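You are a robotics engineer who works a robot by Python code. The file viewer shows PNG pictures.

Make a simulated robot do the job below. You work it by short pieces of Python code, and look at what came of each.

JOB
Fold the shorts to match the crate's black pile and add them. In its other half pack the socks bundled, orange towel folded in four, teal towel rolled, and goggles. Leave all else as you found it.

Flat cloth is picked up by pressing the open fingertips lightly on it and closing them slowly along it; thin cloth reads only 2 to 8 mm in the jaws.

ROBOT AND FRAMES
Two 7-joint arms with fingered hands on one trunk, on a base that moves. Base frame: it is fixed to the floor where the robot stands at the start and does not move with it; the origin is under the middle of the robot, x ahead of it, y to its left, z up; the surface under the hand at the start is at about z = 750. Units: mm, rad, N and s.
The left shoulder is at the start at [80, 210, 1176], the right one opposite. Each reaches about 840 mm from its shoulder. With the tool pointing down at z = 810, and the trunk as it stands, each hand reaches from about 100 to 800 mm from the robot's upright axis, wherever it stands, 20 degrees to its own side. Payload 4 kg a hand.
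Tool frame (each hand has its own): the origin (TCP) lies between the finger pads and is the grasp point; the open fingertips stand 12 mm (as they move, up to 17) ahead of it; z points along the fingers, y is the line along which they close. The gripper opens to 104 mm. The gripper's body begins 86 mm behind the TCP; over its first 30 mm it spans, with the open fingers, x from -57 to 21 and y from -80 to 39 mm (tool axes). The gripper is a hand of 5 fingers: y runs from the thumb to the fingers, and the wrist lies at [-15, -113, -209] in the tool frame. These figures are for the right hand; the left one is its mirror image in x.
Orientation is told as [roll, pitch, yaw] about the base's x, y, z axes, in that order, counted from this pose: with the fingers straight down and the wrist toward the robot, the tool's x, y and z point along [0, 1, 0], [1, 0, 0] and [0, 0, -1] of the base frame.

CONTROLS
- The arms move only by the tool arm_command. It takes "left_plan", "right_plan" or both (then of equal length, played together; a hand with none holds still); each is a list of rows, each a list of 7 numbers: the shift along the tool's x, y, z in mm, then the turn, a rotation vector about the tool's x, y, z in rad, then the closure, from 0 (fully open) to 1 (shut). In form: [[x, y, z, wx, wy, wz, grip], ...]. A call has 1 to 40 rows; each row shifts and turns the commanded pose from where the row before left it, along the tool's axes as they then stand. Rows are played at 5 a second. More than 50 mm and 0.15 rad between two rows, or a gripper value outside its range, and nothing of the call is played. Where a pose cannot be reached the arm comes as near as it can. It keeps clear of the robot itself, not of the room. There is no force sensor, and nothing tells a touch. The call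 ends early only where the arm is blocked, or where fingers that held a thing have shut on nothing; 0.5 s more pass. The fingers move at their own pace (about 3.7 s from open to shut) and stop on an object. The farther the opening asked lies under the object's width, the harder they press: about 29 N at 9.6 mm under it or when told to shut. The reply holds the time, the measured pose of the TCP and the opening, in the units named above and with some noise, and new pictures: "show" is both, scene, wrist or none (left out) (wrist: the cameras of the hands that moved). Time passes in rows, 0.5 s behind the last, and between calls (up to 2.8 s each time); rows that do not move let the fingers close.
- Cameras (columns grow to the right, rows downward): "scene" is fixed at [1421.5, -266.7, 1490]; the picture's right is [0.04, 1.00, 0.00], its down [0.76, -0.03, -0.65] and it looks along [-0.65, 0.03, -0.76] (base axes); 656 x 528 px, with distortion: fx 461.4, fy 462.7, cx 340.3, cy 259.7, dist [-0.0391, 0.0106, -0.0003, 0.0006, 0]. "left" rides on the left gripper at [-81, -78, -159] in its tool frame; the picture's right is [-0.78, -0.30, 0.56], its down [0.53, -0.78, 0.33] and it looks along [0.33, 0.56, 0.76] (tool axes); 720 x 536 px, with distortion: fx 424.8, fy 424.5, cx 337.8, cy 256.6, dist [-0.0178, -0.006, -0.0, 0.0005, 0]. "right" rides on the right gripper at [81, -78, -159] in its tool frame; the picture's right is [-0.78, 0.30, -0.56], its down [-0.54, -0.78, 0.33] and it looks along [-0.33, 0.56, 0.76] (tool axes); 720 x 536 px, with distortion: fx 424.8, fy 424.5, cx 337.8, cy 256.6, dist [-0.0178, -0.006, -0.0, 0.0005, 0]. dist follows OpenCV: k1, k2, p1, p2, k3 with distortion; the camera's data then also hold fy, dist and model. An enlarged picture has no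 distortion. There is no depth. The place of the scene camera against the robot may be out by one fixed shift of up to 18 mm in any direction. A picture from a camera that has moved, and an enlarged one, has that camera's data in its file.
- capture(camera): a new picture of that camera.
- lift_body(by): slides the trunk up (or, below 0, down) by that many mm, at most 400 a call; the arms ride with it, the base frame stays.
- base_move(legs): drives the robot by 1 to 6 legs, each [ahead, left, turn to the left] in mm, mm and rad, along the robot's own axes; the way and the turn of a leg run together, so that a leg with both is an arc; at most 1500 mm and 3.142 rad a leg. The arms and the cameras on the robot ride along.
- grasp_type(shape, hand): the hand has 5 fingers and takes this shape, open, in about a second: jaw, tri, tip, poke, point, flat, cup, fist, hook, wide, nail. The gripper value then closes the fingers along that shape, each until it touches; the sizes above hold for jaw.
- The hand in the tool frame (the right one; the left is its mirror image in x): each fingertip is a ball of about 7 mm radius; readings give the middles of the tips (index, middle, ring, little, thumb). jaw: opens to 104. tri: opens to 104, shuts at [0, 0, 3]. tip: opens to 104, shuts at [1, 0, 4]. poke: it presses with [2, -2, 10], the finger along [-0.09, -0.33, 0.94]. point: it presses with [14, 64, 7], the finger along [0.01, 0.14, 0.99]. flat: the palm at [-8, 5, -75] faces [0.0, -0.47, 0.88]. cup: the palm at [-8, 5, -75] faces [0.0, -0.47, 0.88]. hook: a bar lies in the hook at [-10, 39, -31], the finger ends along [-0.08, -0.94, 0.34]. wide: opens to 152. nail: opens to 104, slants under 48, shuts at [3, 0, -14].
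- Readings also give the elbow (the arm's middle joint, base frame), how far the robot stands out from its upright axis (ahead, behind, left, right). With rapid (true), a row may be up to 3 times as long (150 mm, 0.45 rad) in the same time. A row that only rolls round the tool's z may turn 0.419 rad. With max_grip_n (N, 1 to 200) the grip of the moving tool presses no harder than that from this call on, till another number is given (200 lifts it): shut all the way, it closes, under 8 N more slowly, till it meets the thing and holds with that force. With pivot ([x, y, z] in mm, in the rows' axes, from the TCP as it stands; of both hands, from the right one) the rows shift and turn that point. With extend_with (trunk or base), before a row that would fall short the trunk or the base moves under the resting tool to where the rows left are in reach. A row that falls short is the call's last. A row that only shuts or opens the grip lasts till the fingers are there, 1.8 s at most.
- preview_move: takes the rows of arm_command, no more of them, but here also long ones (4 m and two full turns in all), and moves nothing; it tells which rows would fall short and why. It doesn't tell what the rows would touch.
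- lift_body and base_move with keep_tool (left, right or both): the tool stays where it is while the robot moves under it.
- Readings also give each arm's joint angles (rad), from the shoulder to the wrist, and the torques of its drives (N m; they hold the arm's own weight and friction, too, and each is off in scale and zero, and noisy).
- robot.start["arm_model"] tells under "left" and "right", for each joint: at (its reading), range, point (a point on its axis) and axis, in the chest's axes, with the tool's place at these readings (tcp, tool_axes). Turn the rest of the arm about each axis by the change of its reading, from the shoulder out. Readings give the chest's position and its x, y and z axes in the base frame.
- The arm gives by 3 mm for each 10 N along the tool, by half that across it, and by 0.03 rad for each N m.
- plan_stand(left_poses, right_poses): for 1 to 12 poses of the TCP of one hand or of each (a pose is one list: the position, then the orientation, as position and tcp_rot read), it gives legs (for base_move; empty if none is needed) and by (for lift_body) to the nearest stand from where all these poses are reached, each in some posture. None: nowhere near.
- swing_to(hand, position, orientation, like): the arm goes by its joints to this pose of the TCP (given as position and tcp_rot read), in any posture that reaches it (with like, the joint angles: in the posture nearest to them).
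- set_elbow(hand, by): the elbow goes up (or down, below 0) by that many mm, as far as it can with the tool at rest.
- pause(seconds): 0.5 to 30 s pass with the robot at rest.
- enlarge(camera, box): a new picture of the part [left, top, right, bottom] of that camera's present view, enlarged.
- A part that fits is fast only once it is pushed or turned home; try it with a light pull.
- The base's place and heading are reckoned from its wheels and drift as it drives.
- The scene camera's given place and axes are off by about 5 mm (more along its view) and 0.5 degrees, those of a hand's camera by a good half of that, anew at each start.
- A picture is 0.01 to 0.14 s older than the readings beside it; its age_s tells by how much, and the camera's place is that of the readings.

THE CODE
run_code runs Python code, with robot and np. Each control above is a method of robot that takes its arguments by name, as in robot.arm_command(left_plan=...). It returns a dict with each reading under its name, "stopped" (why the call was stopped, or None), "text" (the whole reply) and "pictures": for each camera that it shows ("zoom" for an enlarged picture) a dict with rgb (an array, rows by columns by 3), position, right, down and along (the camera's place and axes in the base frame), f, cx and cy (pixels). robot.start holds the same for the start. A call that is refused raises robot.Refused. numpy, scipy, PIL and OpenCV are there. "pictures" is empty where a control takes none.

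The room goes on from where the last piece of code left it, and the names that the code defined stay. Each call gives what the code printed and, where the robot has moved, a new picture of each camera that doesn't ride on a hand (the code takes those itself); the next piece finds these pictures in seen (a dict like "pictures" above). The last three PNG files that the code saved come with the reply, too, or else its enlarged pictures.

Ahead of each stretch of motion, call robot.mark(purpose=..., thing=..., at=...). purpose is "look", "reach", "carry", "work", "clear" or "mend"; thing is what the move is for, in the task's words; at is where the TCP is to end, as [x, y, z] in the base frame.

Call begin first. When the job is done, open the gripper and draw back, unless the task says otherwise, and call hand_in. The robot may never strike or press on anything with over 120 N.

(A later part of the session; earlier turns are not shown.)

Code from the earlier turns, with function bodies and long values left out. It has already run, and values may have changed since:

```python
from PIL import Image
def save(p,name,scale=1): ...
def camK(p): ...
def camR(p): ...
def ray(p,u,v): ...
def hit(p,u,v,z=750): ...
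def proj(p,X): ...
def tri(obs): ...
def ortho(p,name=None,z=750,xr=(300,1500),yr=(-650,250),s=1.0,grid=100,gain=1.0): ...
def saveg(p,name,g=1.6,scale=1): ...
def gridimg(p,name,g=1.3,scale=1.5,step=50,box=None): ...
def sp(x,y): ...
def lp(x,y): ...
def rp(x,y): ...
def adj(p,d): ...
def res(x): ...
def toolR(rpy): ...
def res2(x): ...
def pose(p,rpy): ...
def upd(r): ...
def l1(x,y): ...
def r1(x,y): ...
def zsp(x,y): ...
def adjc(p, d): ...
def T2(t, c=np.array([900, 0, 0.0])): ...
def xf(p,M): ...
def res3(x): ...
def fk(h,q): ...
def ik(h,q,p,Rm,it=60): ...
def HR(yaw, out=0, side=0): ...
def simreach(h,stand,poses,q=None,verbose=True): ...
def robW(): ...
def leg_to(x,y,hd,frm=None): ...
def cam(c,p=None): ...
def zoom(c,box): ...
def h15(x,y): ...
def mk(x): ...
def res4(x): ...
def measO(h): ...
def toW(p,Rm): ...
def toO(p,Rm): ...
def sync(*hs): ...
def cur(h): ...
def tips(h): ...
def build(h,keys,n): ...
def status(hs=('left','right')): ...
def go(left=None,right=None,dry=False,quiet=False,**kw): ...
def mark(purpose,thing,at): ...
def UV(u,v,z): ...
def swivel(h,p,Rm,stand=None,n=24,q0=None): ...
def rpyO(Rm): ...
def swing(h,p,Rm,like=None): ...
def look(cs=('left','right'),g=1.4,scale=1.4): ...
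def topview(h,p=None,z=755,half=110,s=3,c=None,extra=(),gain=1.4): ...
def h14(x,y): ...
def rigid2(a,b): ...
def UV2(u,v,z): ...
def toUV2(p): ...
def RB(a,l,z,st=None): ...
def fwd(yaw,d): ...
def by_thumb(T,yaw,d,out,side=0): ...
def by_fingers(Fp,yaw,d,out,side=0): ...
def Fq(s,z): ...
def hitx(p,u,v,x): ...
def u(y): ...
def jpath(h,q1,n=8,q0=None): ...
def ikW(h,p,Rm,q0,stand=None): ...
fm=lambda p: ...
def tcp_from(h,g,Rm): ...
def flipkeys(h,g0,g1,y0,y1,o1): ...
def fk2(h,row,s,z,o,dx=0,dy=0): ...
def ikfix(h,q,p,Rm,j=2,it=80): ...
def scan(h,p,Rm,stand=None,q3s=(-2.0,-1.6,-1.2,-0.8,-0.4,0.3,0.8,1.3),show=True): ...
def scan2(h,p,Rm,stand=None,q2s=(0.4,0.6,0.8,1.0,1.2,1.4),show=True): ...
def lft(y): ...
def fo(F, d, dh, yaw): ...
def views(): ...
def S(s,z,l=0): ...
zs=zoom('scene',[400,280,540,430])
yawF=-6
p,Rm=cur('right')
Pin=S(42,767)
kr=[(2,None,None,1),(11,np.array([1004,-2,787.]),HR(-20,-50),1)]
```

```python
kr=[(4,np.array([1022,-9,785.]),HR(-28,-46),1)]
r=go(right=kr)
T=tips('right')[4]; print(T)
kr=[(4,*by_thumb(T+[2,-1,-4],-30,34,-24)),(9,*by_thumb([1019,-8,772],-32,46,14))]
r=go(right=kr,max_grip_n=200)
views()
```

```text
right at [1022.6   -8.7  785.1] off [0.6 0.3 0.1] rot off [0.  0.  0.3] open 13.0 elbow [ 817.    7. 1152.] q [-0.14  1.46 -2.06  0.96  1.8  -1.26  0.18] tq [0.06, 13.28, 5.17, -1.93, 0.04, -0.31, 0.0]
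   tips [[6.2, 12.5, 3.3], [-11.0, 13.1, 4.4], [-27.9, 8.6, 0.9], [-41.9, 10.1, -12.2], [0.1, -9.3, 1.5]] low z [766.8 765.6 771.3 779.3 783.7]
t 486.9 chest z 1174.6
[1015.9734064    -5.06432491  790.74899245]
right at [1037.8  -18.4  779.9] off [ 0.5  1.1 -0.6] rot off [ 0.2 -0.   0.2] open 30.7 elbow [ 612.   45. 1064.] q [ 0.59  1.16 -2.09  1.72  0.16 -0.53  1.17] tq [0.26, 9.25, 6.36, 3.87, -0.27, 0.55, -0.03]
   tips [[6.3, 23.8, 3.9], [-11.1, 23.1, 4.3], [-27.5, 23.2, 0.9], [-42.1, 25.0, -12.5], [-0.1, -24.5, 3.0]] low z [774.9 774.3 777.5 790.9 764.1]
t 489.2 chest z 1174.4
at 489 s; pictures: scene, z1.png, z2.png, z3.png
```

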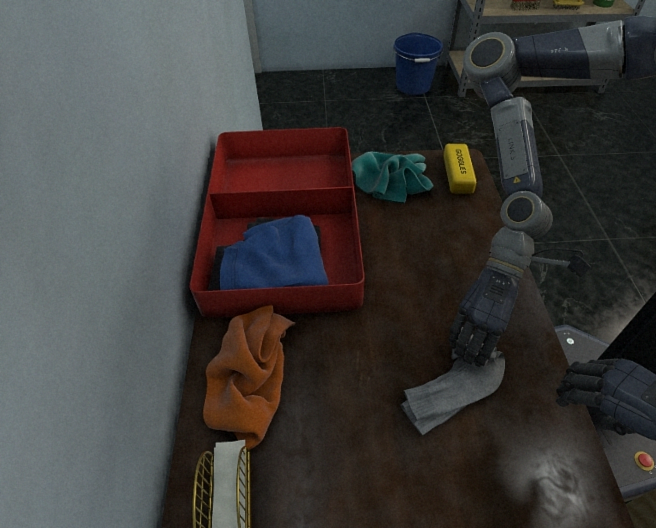

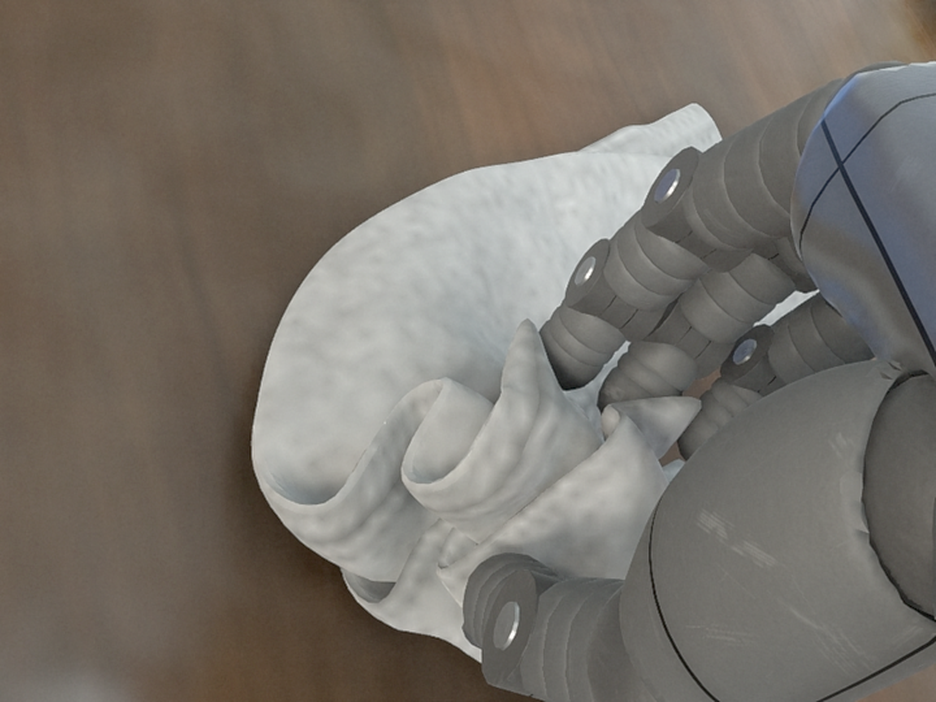

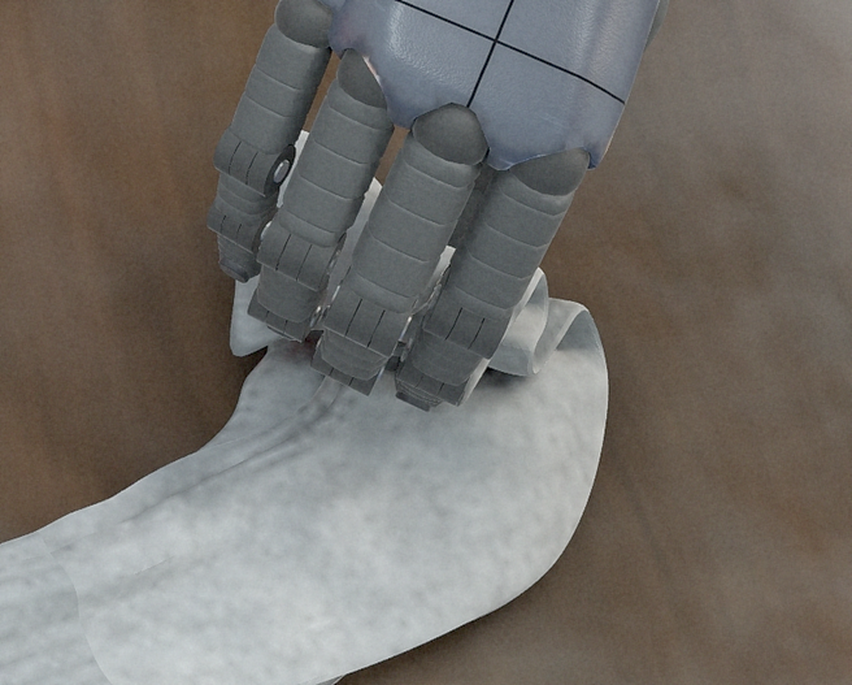

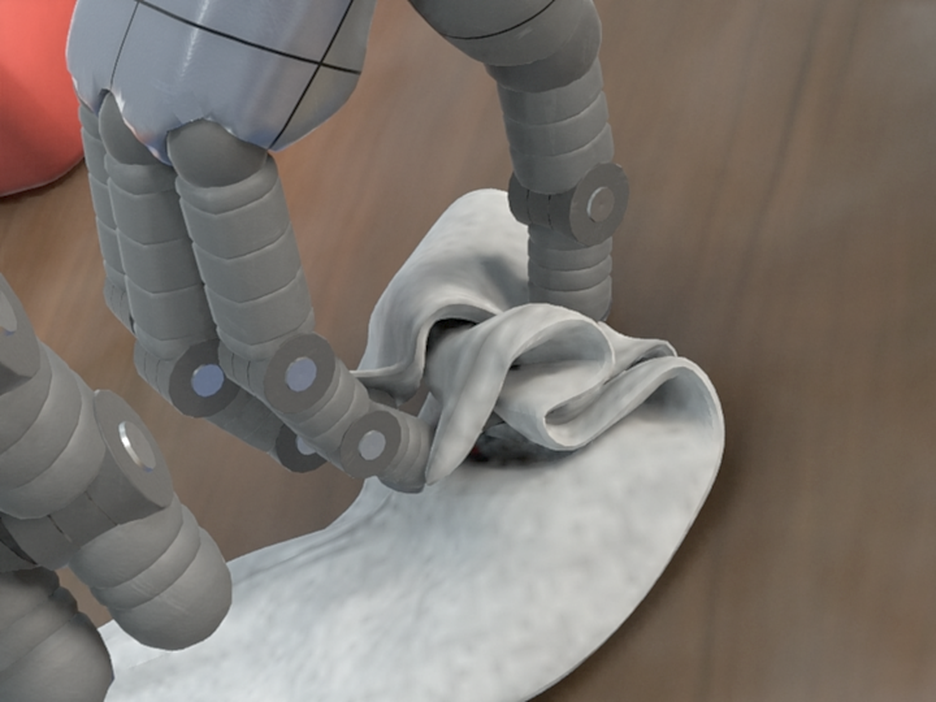

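```python
T=np.array([1019,-8,772.])
kr=[(4,*by_thumb(T,-32,44,34)),(7,*by_thumb(T,-32,30,34)),(12,*by_thumb(T+[0,0,-4],-32,28,0))]
go(right=kr,dry=True)
r=go(right=kr)
views()
```

```text
right max step 3.3 rot 0.119
every row is in reach
right fingertips at the last pose, as now bent (base frame): [[1079.0, -12.0, 767.0], [1070.0, -26.0, 767.0], [1062.0, -41.0, 770.0], [1057.0, -54.0, 783.0], [1035.0, 7.0, 768.0]]
right model: max err 0.2 lowest elbow [566. 190. 953.] last elbow [ 681.    2. 1151.] q [ 0.33  1.45 -2.21  1.65  0.61 -0.52  1.19]
right at [1031.3  -14.8  770.6] off [ 0.4  0.6 -0.4] rot off [0.1 0.1 0.3] open 13.8 elbow [6.770e+02 1.000e+00 1.148e+03] q [ 0.33  1.44 -2.19  1.65  0.62 -0.53  1.16] tq [0.82, 10.57, 6.11, 1.6, -0.14, 0.53, 0.06]
   tips [[6.8, 14.0, 3.4], [-11.2, 14.6, 3.5], [-27.6, 14.8, -0.2], [-42.7, 16.4, -11.7], [0.0, -17.9, 2.7]] low z [760.2 760.1 763.8 775.3 761. ]
t 492.2 chest z 1174.7
at 492 s; pictures: scene, z1.png, z2.png, z3.png
```

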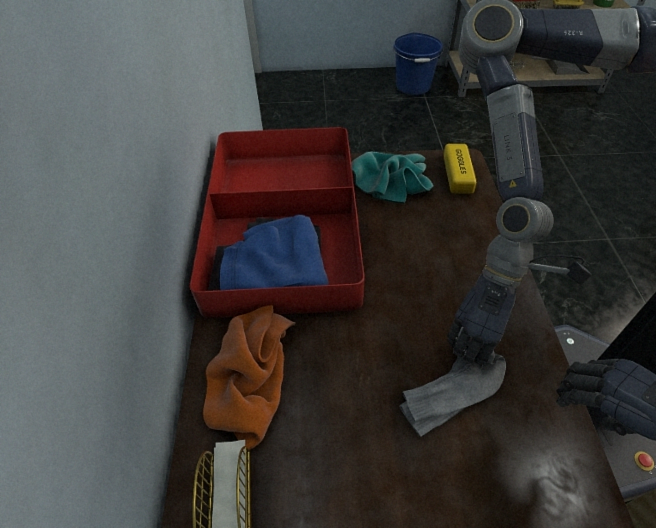

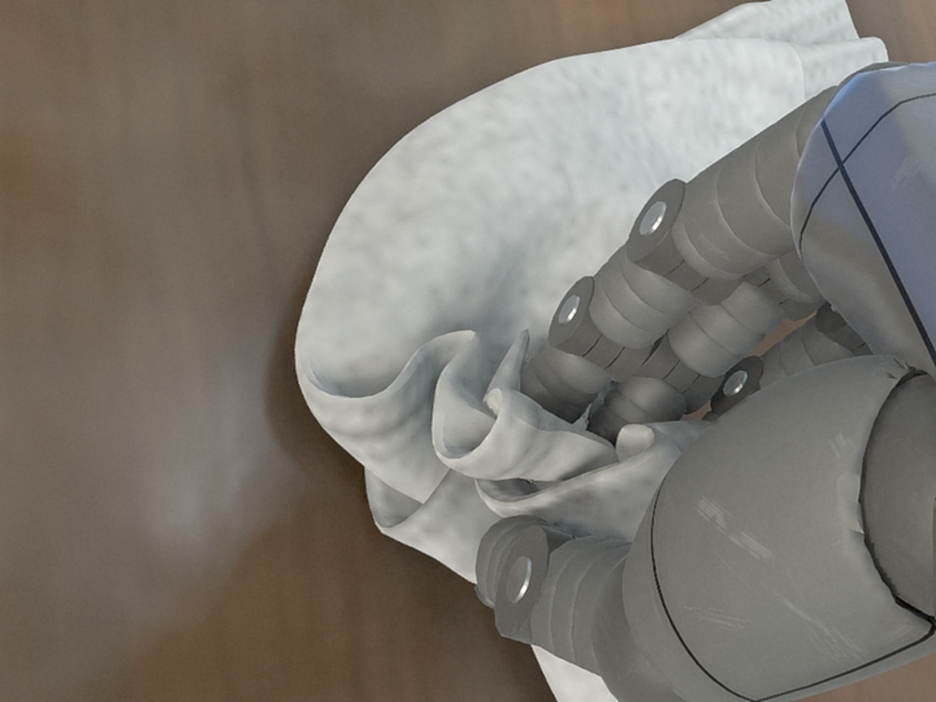

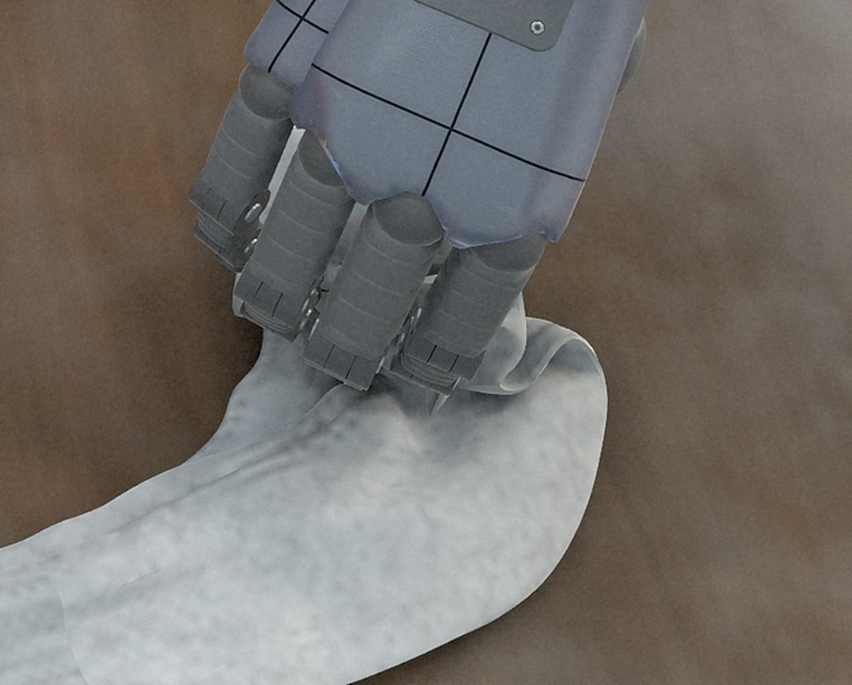

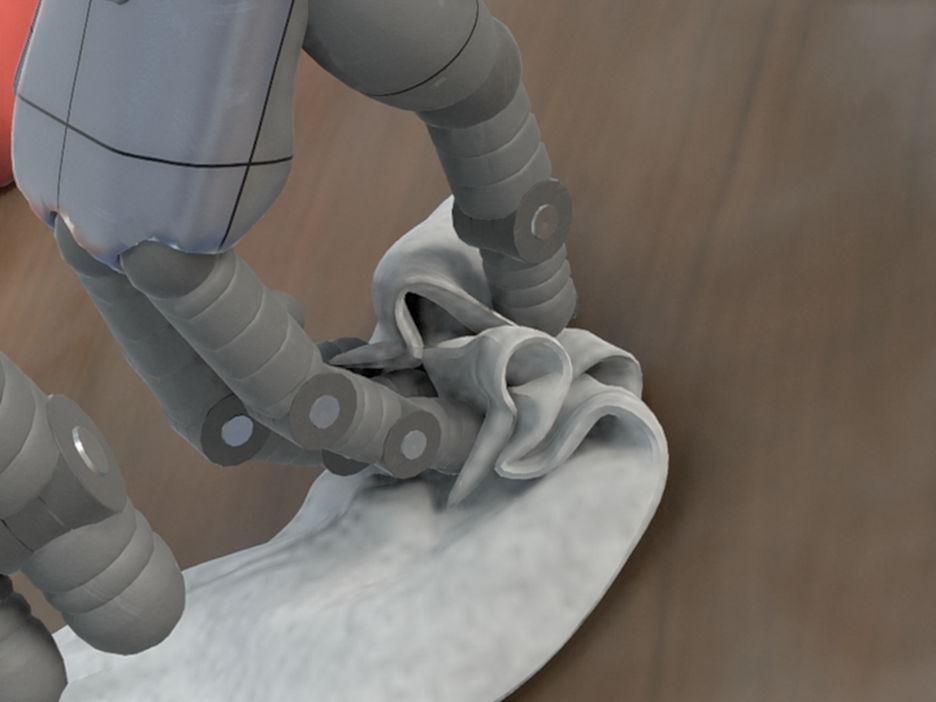

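```python
p,Rm=cur('right')
mark('reach','socks',[1115,-110,800])
kr=[(3,p+[4,-3,4],None,0.74),(6,p+[12,-10,48],HR(-38,0),0.66),(12,[1112,-105,812],HR(-58,0),0.48)]
r=go(right=kr)
zs=zoom('scene',[390,310,540,450]); ortho(zs,'o2.png',z=758,xr=(950,1190),yr=(-180,70),s=3.5,grid=20,gain=1.3)
Image.fromarray(topview('right',half=110,s=3.5,z=758,c=[1080,-65,0])).save('o1.png')
P=look(['left'])
```

```text
right at [1111.9 -104.4  811.9] off [-0.1  0.6 -0.1] rot off [0.  0.  0.1] open 52.9 elbow [ 765.   -2. 1149.] q [ 0.03  1.46 -1.99  1.28  0.88 -0.83  1.3 ] tq [0.46, 12.8, 6.29, -0.06, -0.48, 0.49, 0.07]
   tips [[6.3, 33.8, 4.3], [-11.3, 33.8, 3.6], [-27.9, 34.1, 0.6], [-42.6, 36.8, -12.0], [-0.4, -34.7, 2.4]] low z [800.6 801.3 804.3 816.9 802.5]
t 495.4 chest z 1174.8
at 495 s; pictures: scene, o2.png, o1.png, v_left.png
```

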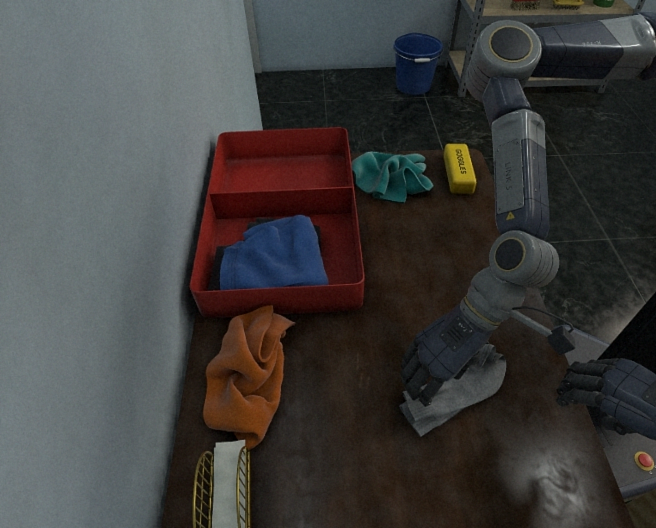

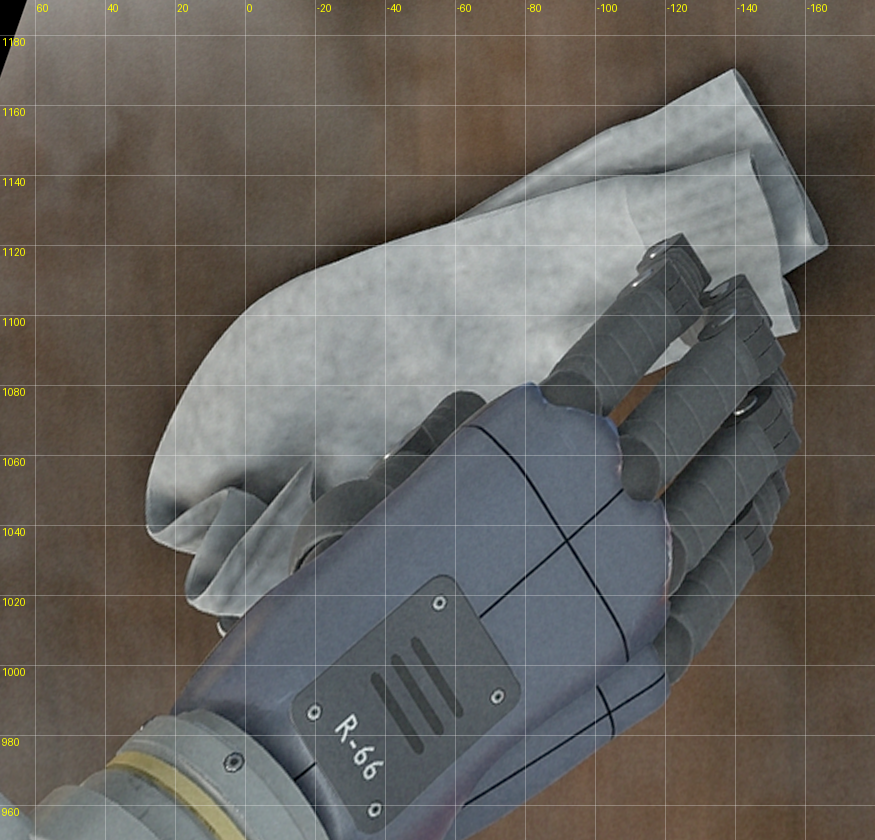

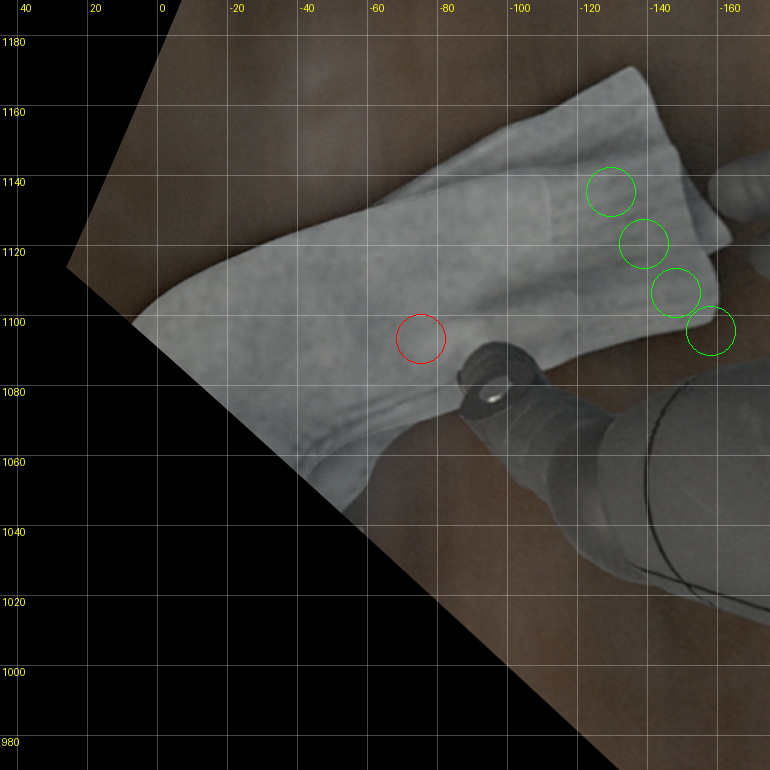

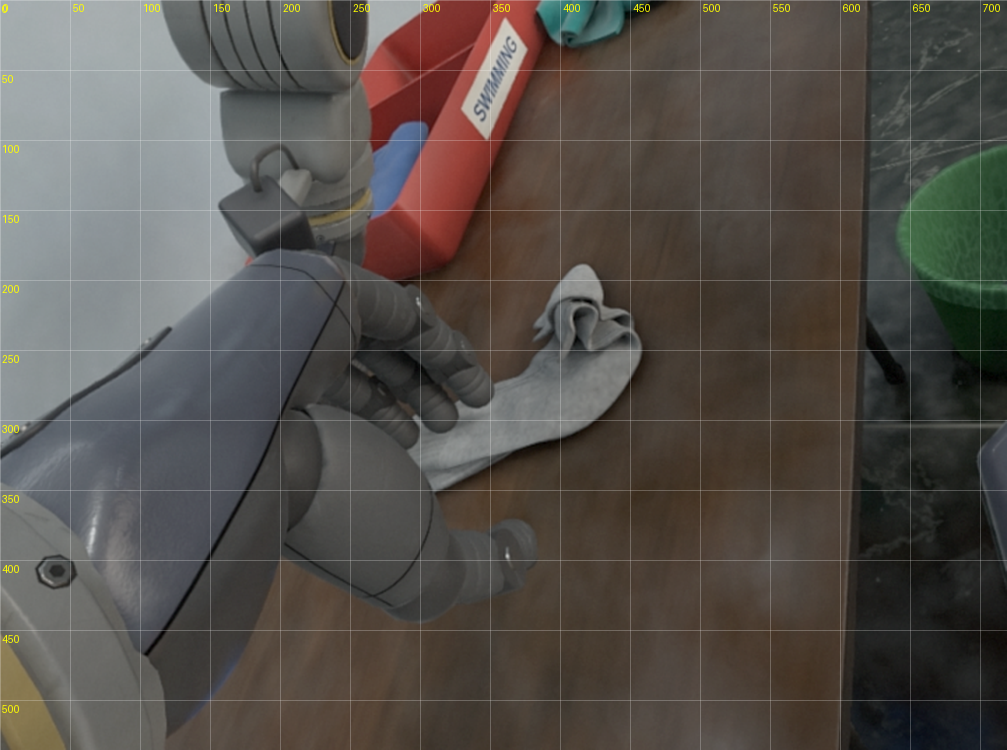

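```python
yw=-66
Pin=np.array([1126,-110,761.0])
def to(T,d,dh,yaw):  # fingers dh above the thumb
    return by_thumb(T,yaw,d,np.degrees(np.arcsin(dh/d)))
kr=[(5,*to(Pin+[0,0,14],62,-4.5,yw)),(8,*to(Pin,62,-5,yw)),(13,*to(Pin,36,-4.5,yw)),(17,*to(Pin+[0,0,1],16,-2,yw)),(19,None,None,1)]
go(right=kr,dry=True)
r=go(right=kr,max_grip_n=10)
views()
```

```text
right max step 15.8 rot 0.031
every row is in reach
right fingertips at the last pose, as now bent (base frame): [[1178.0, -131.0, 756.0], [1163.0, -139.0, 756.0], [1148.0, -147.0, 759.0], [1136.0, -157.0, 771.0], [1143.0, -73.0, 765.0]]
right model: max err 0.1 lowest elbow [ 825.   16. 1110.] last elbow [ 815.   12. 1115.] q [-0.14  1.34 -1.96  0.93  1.08 -0.85  1.17]
right at [1130.  -117.2  763.9] off [ 0.6  0.4 -0.1] rot off [0. 0. 0.] open 9.5 elbow [ 814.   11. 1117.] q [-0.14  1.35 -1.96  0.94  1.08 -0.85  1.18] tq [0.21, 13.83, 4.93, -0.65, -0.29, 0.35, 0.01]
   tips [[6.1, 11.1, 2.8], [-10.8, 9.7, 2.4], [-27.4, 8.3, -0.2], [-41.6, 9.1, -12.4], [0.5, -6.8, 1.2]] low z [752.7 753.3 756.1 768.1 756.6]
t 499.8 chest z 1175.5
at 500 s; pictures: scene, z1.png, z2.png, z3.png
```

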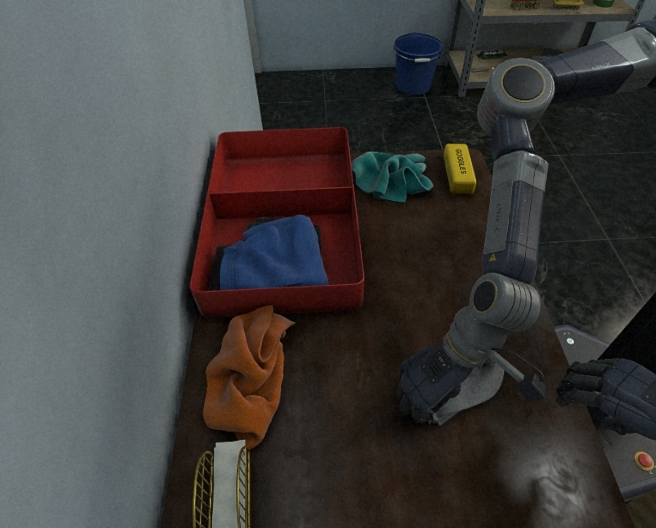

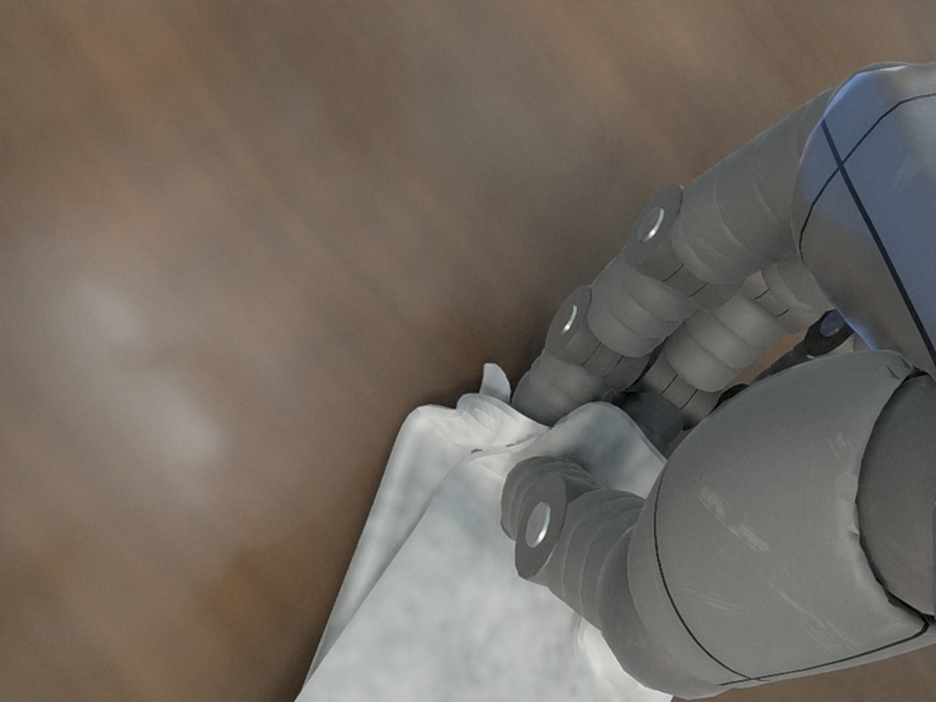

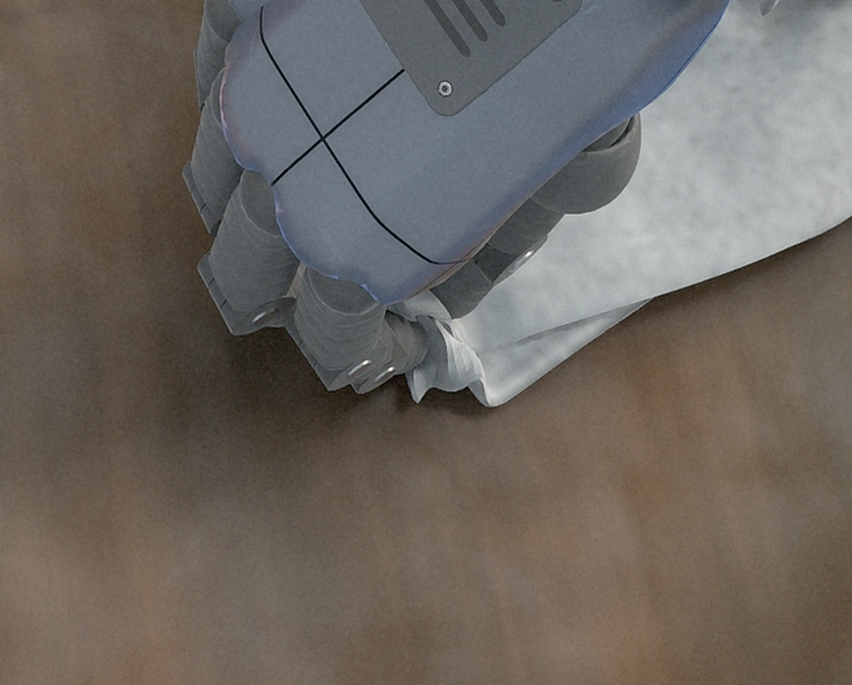

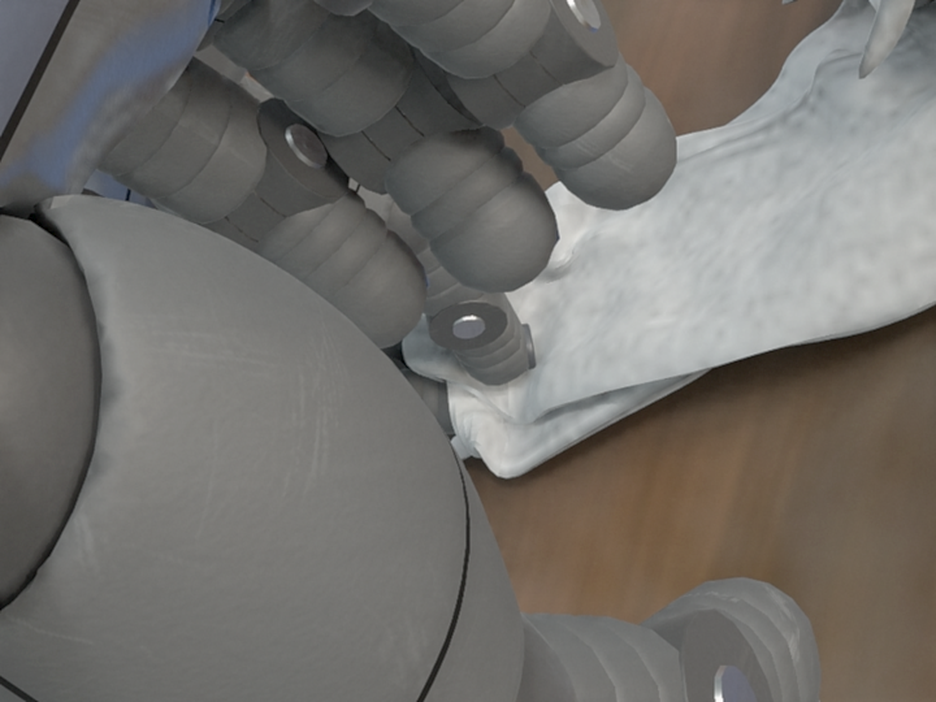

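```python
mark('work','socks',[998,5,788])
kr=[(4,[1116,-97,808],HR(-62,3),1),(9,[1078,-48,840],HR(-48,12),1),(14,[1028,-12,826],HR(-36,24),1),(18,[1000,3,792],HR(-32,30),1)]
go(right=kr,dry=True)
r=go(right=kr)
views()
```

```text
right max step 15.5 rot 0.059
every row is in reach
right fingertips at the last pose, as now bent (base frame): [[1037.0, 12.0, 795.0], [1028.0, -3.0, 795.0], [1017.0, -15.0, 796.0], [1005.0, -25.0, 807.0], [1021.0, 15.0, 788.0]]
right model: max err 0.1 lowest elbow [ 546.  110. 1040.] last elbow [ 546.  110. 1040.] q [ 0.94  1.05 -2.32  1.82 -0.83 -0.42  1.83]
right at [1000.2    4.3  791.3] off [ 0.2  1.3 -0.7] rot off [0.  0.2 0.1] open 7.9 elbow [ 546.  107. 1039.] q [ 0.92  1.06 -2.33  1.83 -0.82 -0.44  1.82] tq [-0.08, 7.33, 5.71, 5.86, -0.27, -0.53, 0.0]
   tips [[5.1, 10.2, 4.4], [-10.8, 9.7, 2.4], [-26.3, 5.9, 0.0], [-41.6, 7.7, -11.5], [0.8, -4.9, 1.0]] low z [785.5 787.1 787.3 798.2 781. ]
t 503.9 chest z 1175.1
at 504 s; pictures: scene, z1.png, z2.png, z3.png
```

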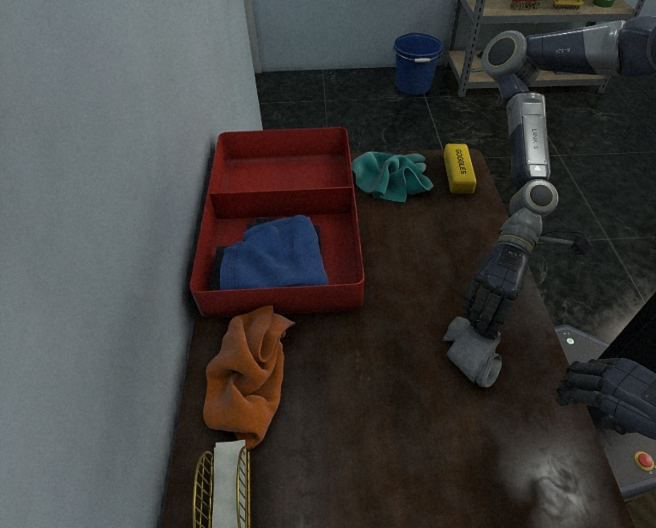

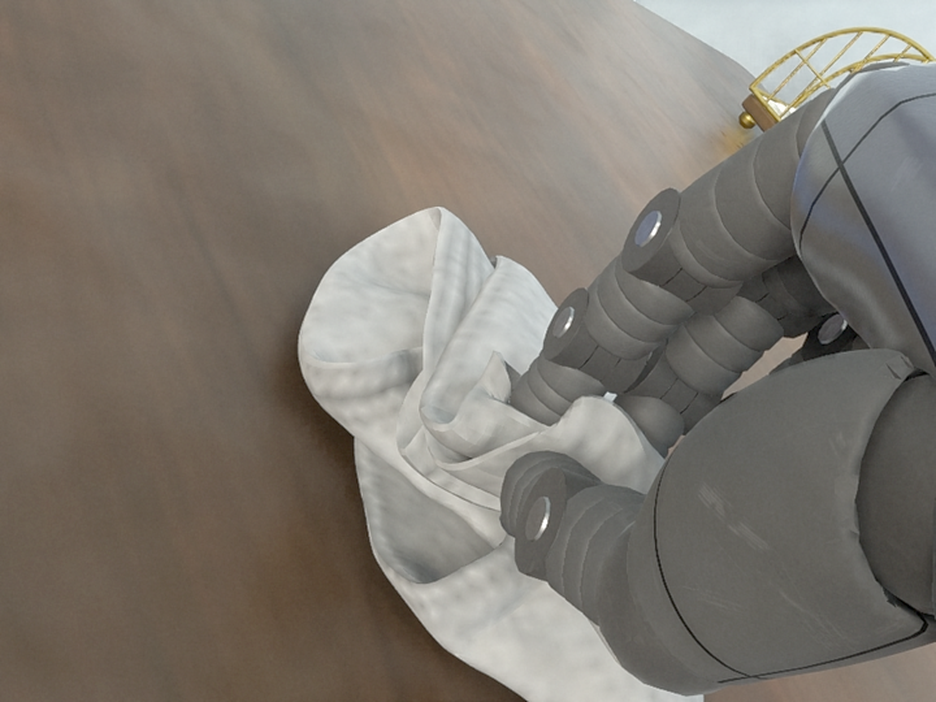

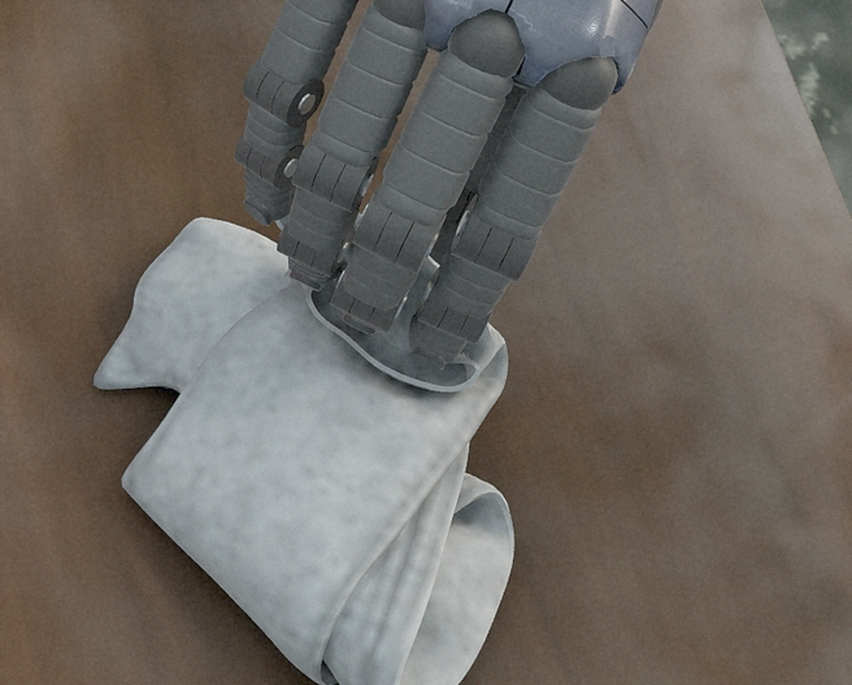

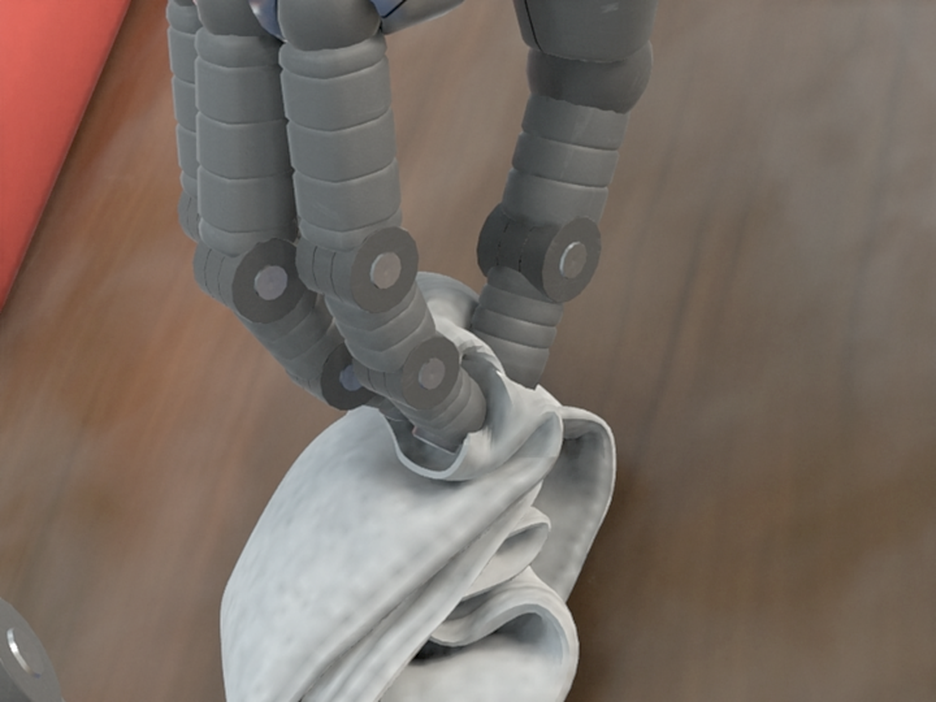

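```python
zs=zoom('scene',[425,300,525,400]); ortho(zs,'o2.png',z=772,xr=(960,1110),yr=(-90,60),s=5,grid=20,gain=1.3)
Image.fromarray(topview('right',half=75,s=5,z=760,c=[1035,-15,0])).save('o1.png')
P=look(['left'])
```

```text
at 504 s; pictures: o2.png, o1.png, v_left.png
```

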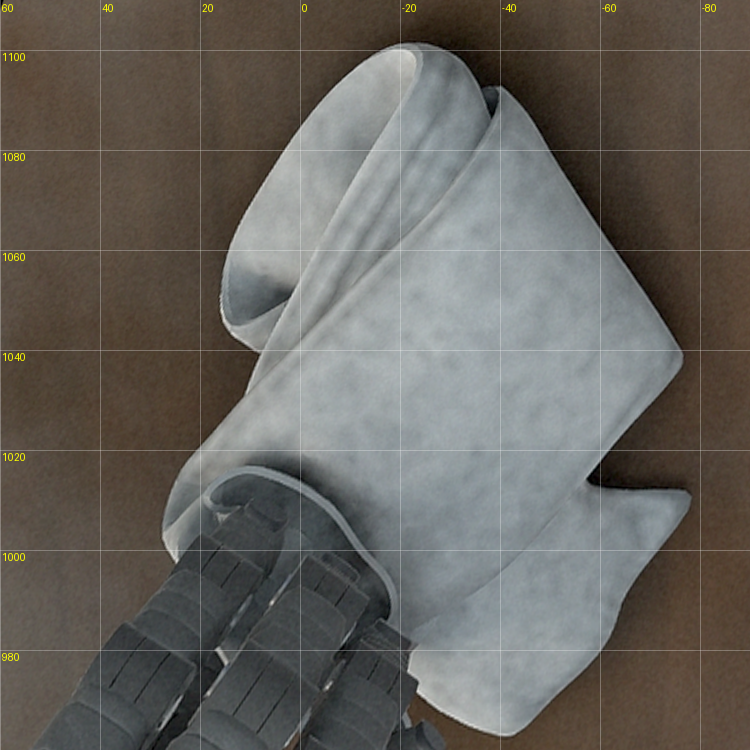

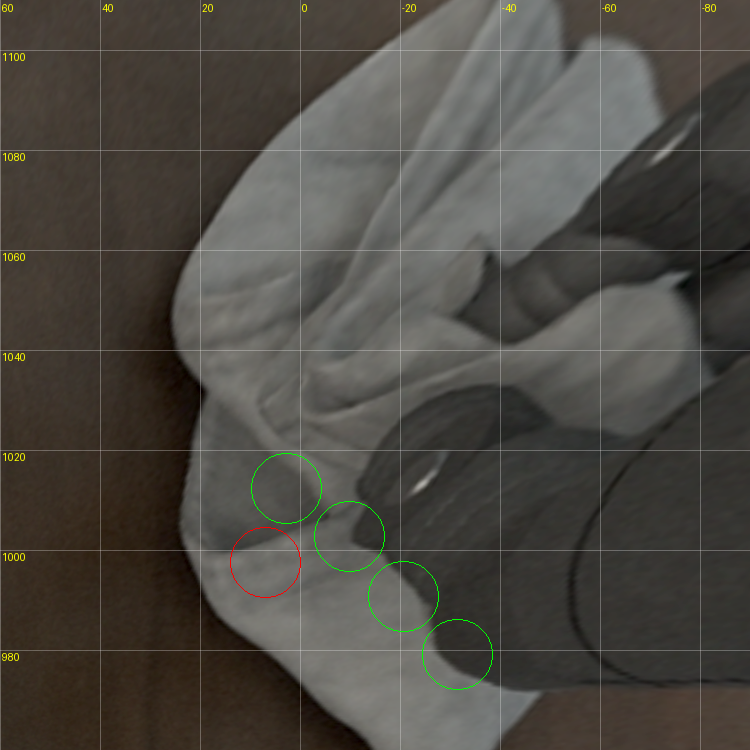

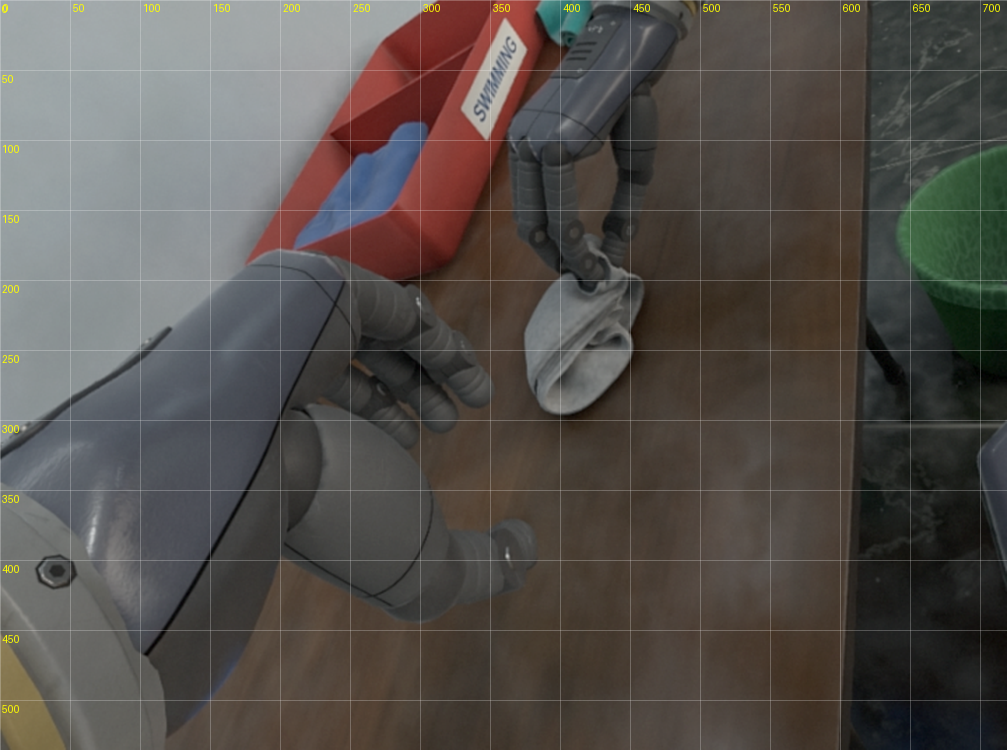

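```python
kr=[(5,[970,10,790],HR(-32,30),1),(9,[953,17,776],HR(-32,30),1)]
r=go(right=kr)
zs=zoom('scene',[420,285,525,390]); saveg(zs,'z1.png',1.3,1.3); ortho(zs,'o2.png',z=772,xr=(930,1110),yr=(-90,60),s=4.5,grid=20,gain=1.3)
l=zoom('left',[220,90,380,220]); saveg(l,'z3.png',1.4,1.3)
```

```text
right at [952.5  17.3 776.1] off [-0.5  0.3  0.1] rot off [0.  0.2 0. ] open 7.9 elbow [ 506.  171. 1028.] q [ 1.21  1.01 -2.42  1.84 -1.11 -0.28  1.92] tq [0.4, 6.51, 4.73, 7.05, -0.19, -0.67, -0.01]
   tips [[5.1, 10.2, 4.4], [-10.8, 9.7, 2.4], [-26.3, 5.9, 0.0], [-41.6, 7.7, -11.5], [0.8, -4.9, 1.0]] low z [770.3 771.9 772.1 783.  765.8]
t 506.6 chest z 1175.5
at 507 s; pictures: scene, z1.png, o2.png, z3.png
```

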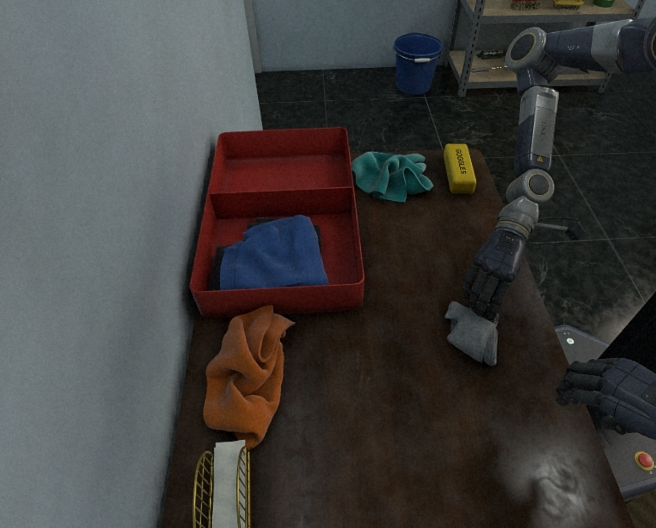

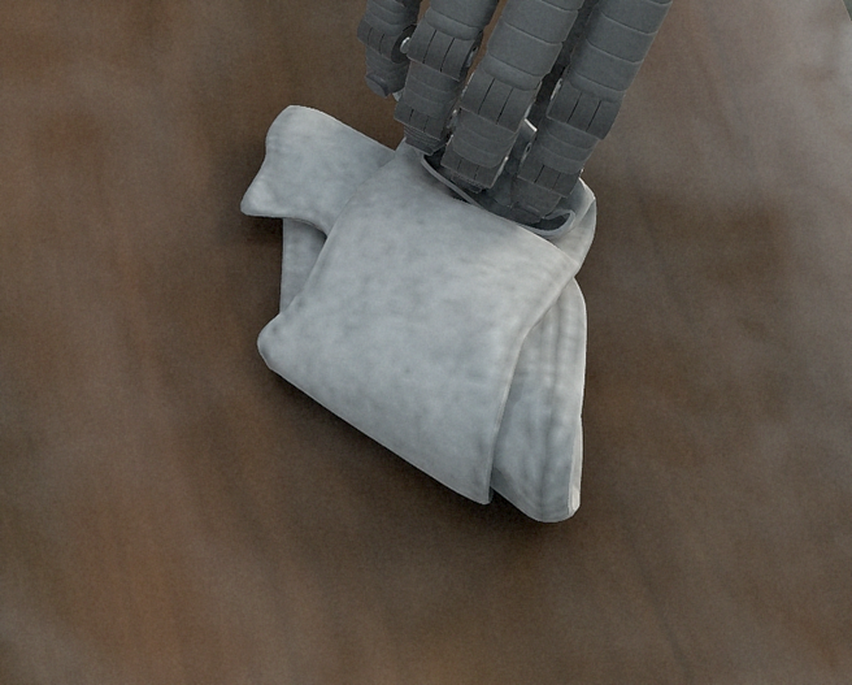

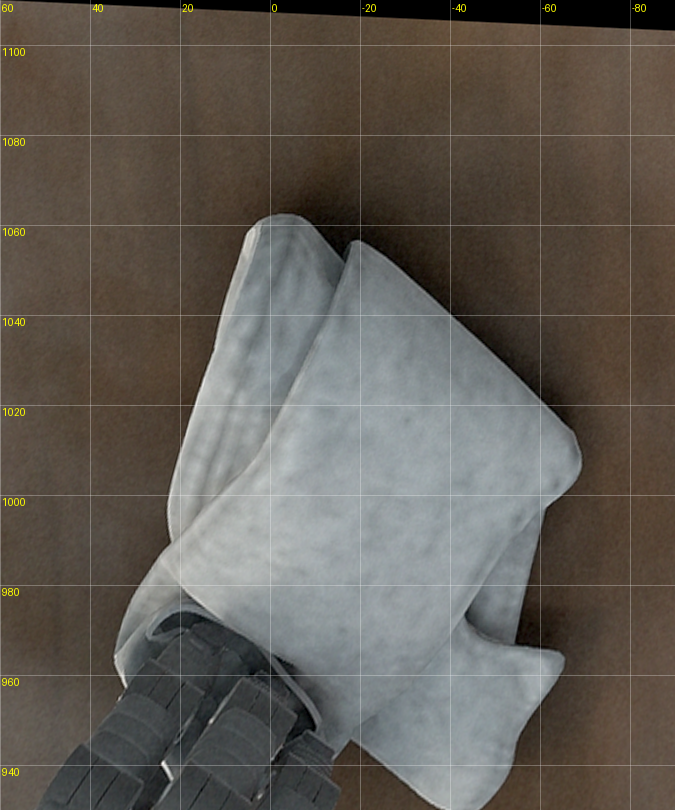

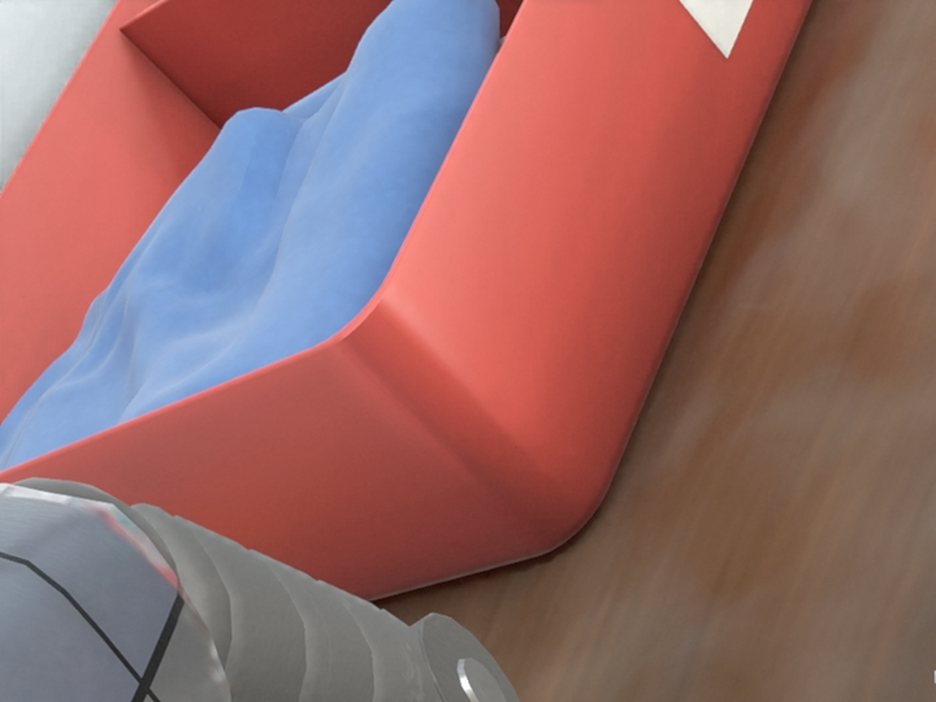

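```python
kr=[(4,[975,3,825],HR(-32,22),1),(9,[998,-12,878],HR(-32,10),1)]
r=go(right=kr)
zs=zoom('scene',[425,270,545,390]); saveg(zs,'z1.png',1.3,1.3)
l=zoom('left',[300,60,520,225]); saveg(l,'z3.png',1.4,1.3)
saveg(cam('right'),'z2.png',1.4,1.3)
```

```text
right at [998.1 -12.1 877.9] off [ 0.1 -0.1 -0.1] rot off [0.2 0.1 0.1] open 7.5 elbow [ 651.   25. 1276.] q [ 0.44  1.87 -2.3   1.99  0.17 -0.44  1.84] tq [0.19, 9.96, 5.17, -0.75, -0.22, -0.22, 0.06]
   tips [[5.1, 10.2, 4.4], [-10.5, 8.8, 2.9], [-27.1, 5.4, 0.4], [-41.6, 7.7, -11.5], [0.5, -6.1, 0.4]] low z [868.3 869.5 871.4 883.5 869.5]
t 509.0 chest z 1175.3
at 509 s; pictures: scene, z1.png, z3.png, z2.png
```

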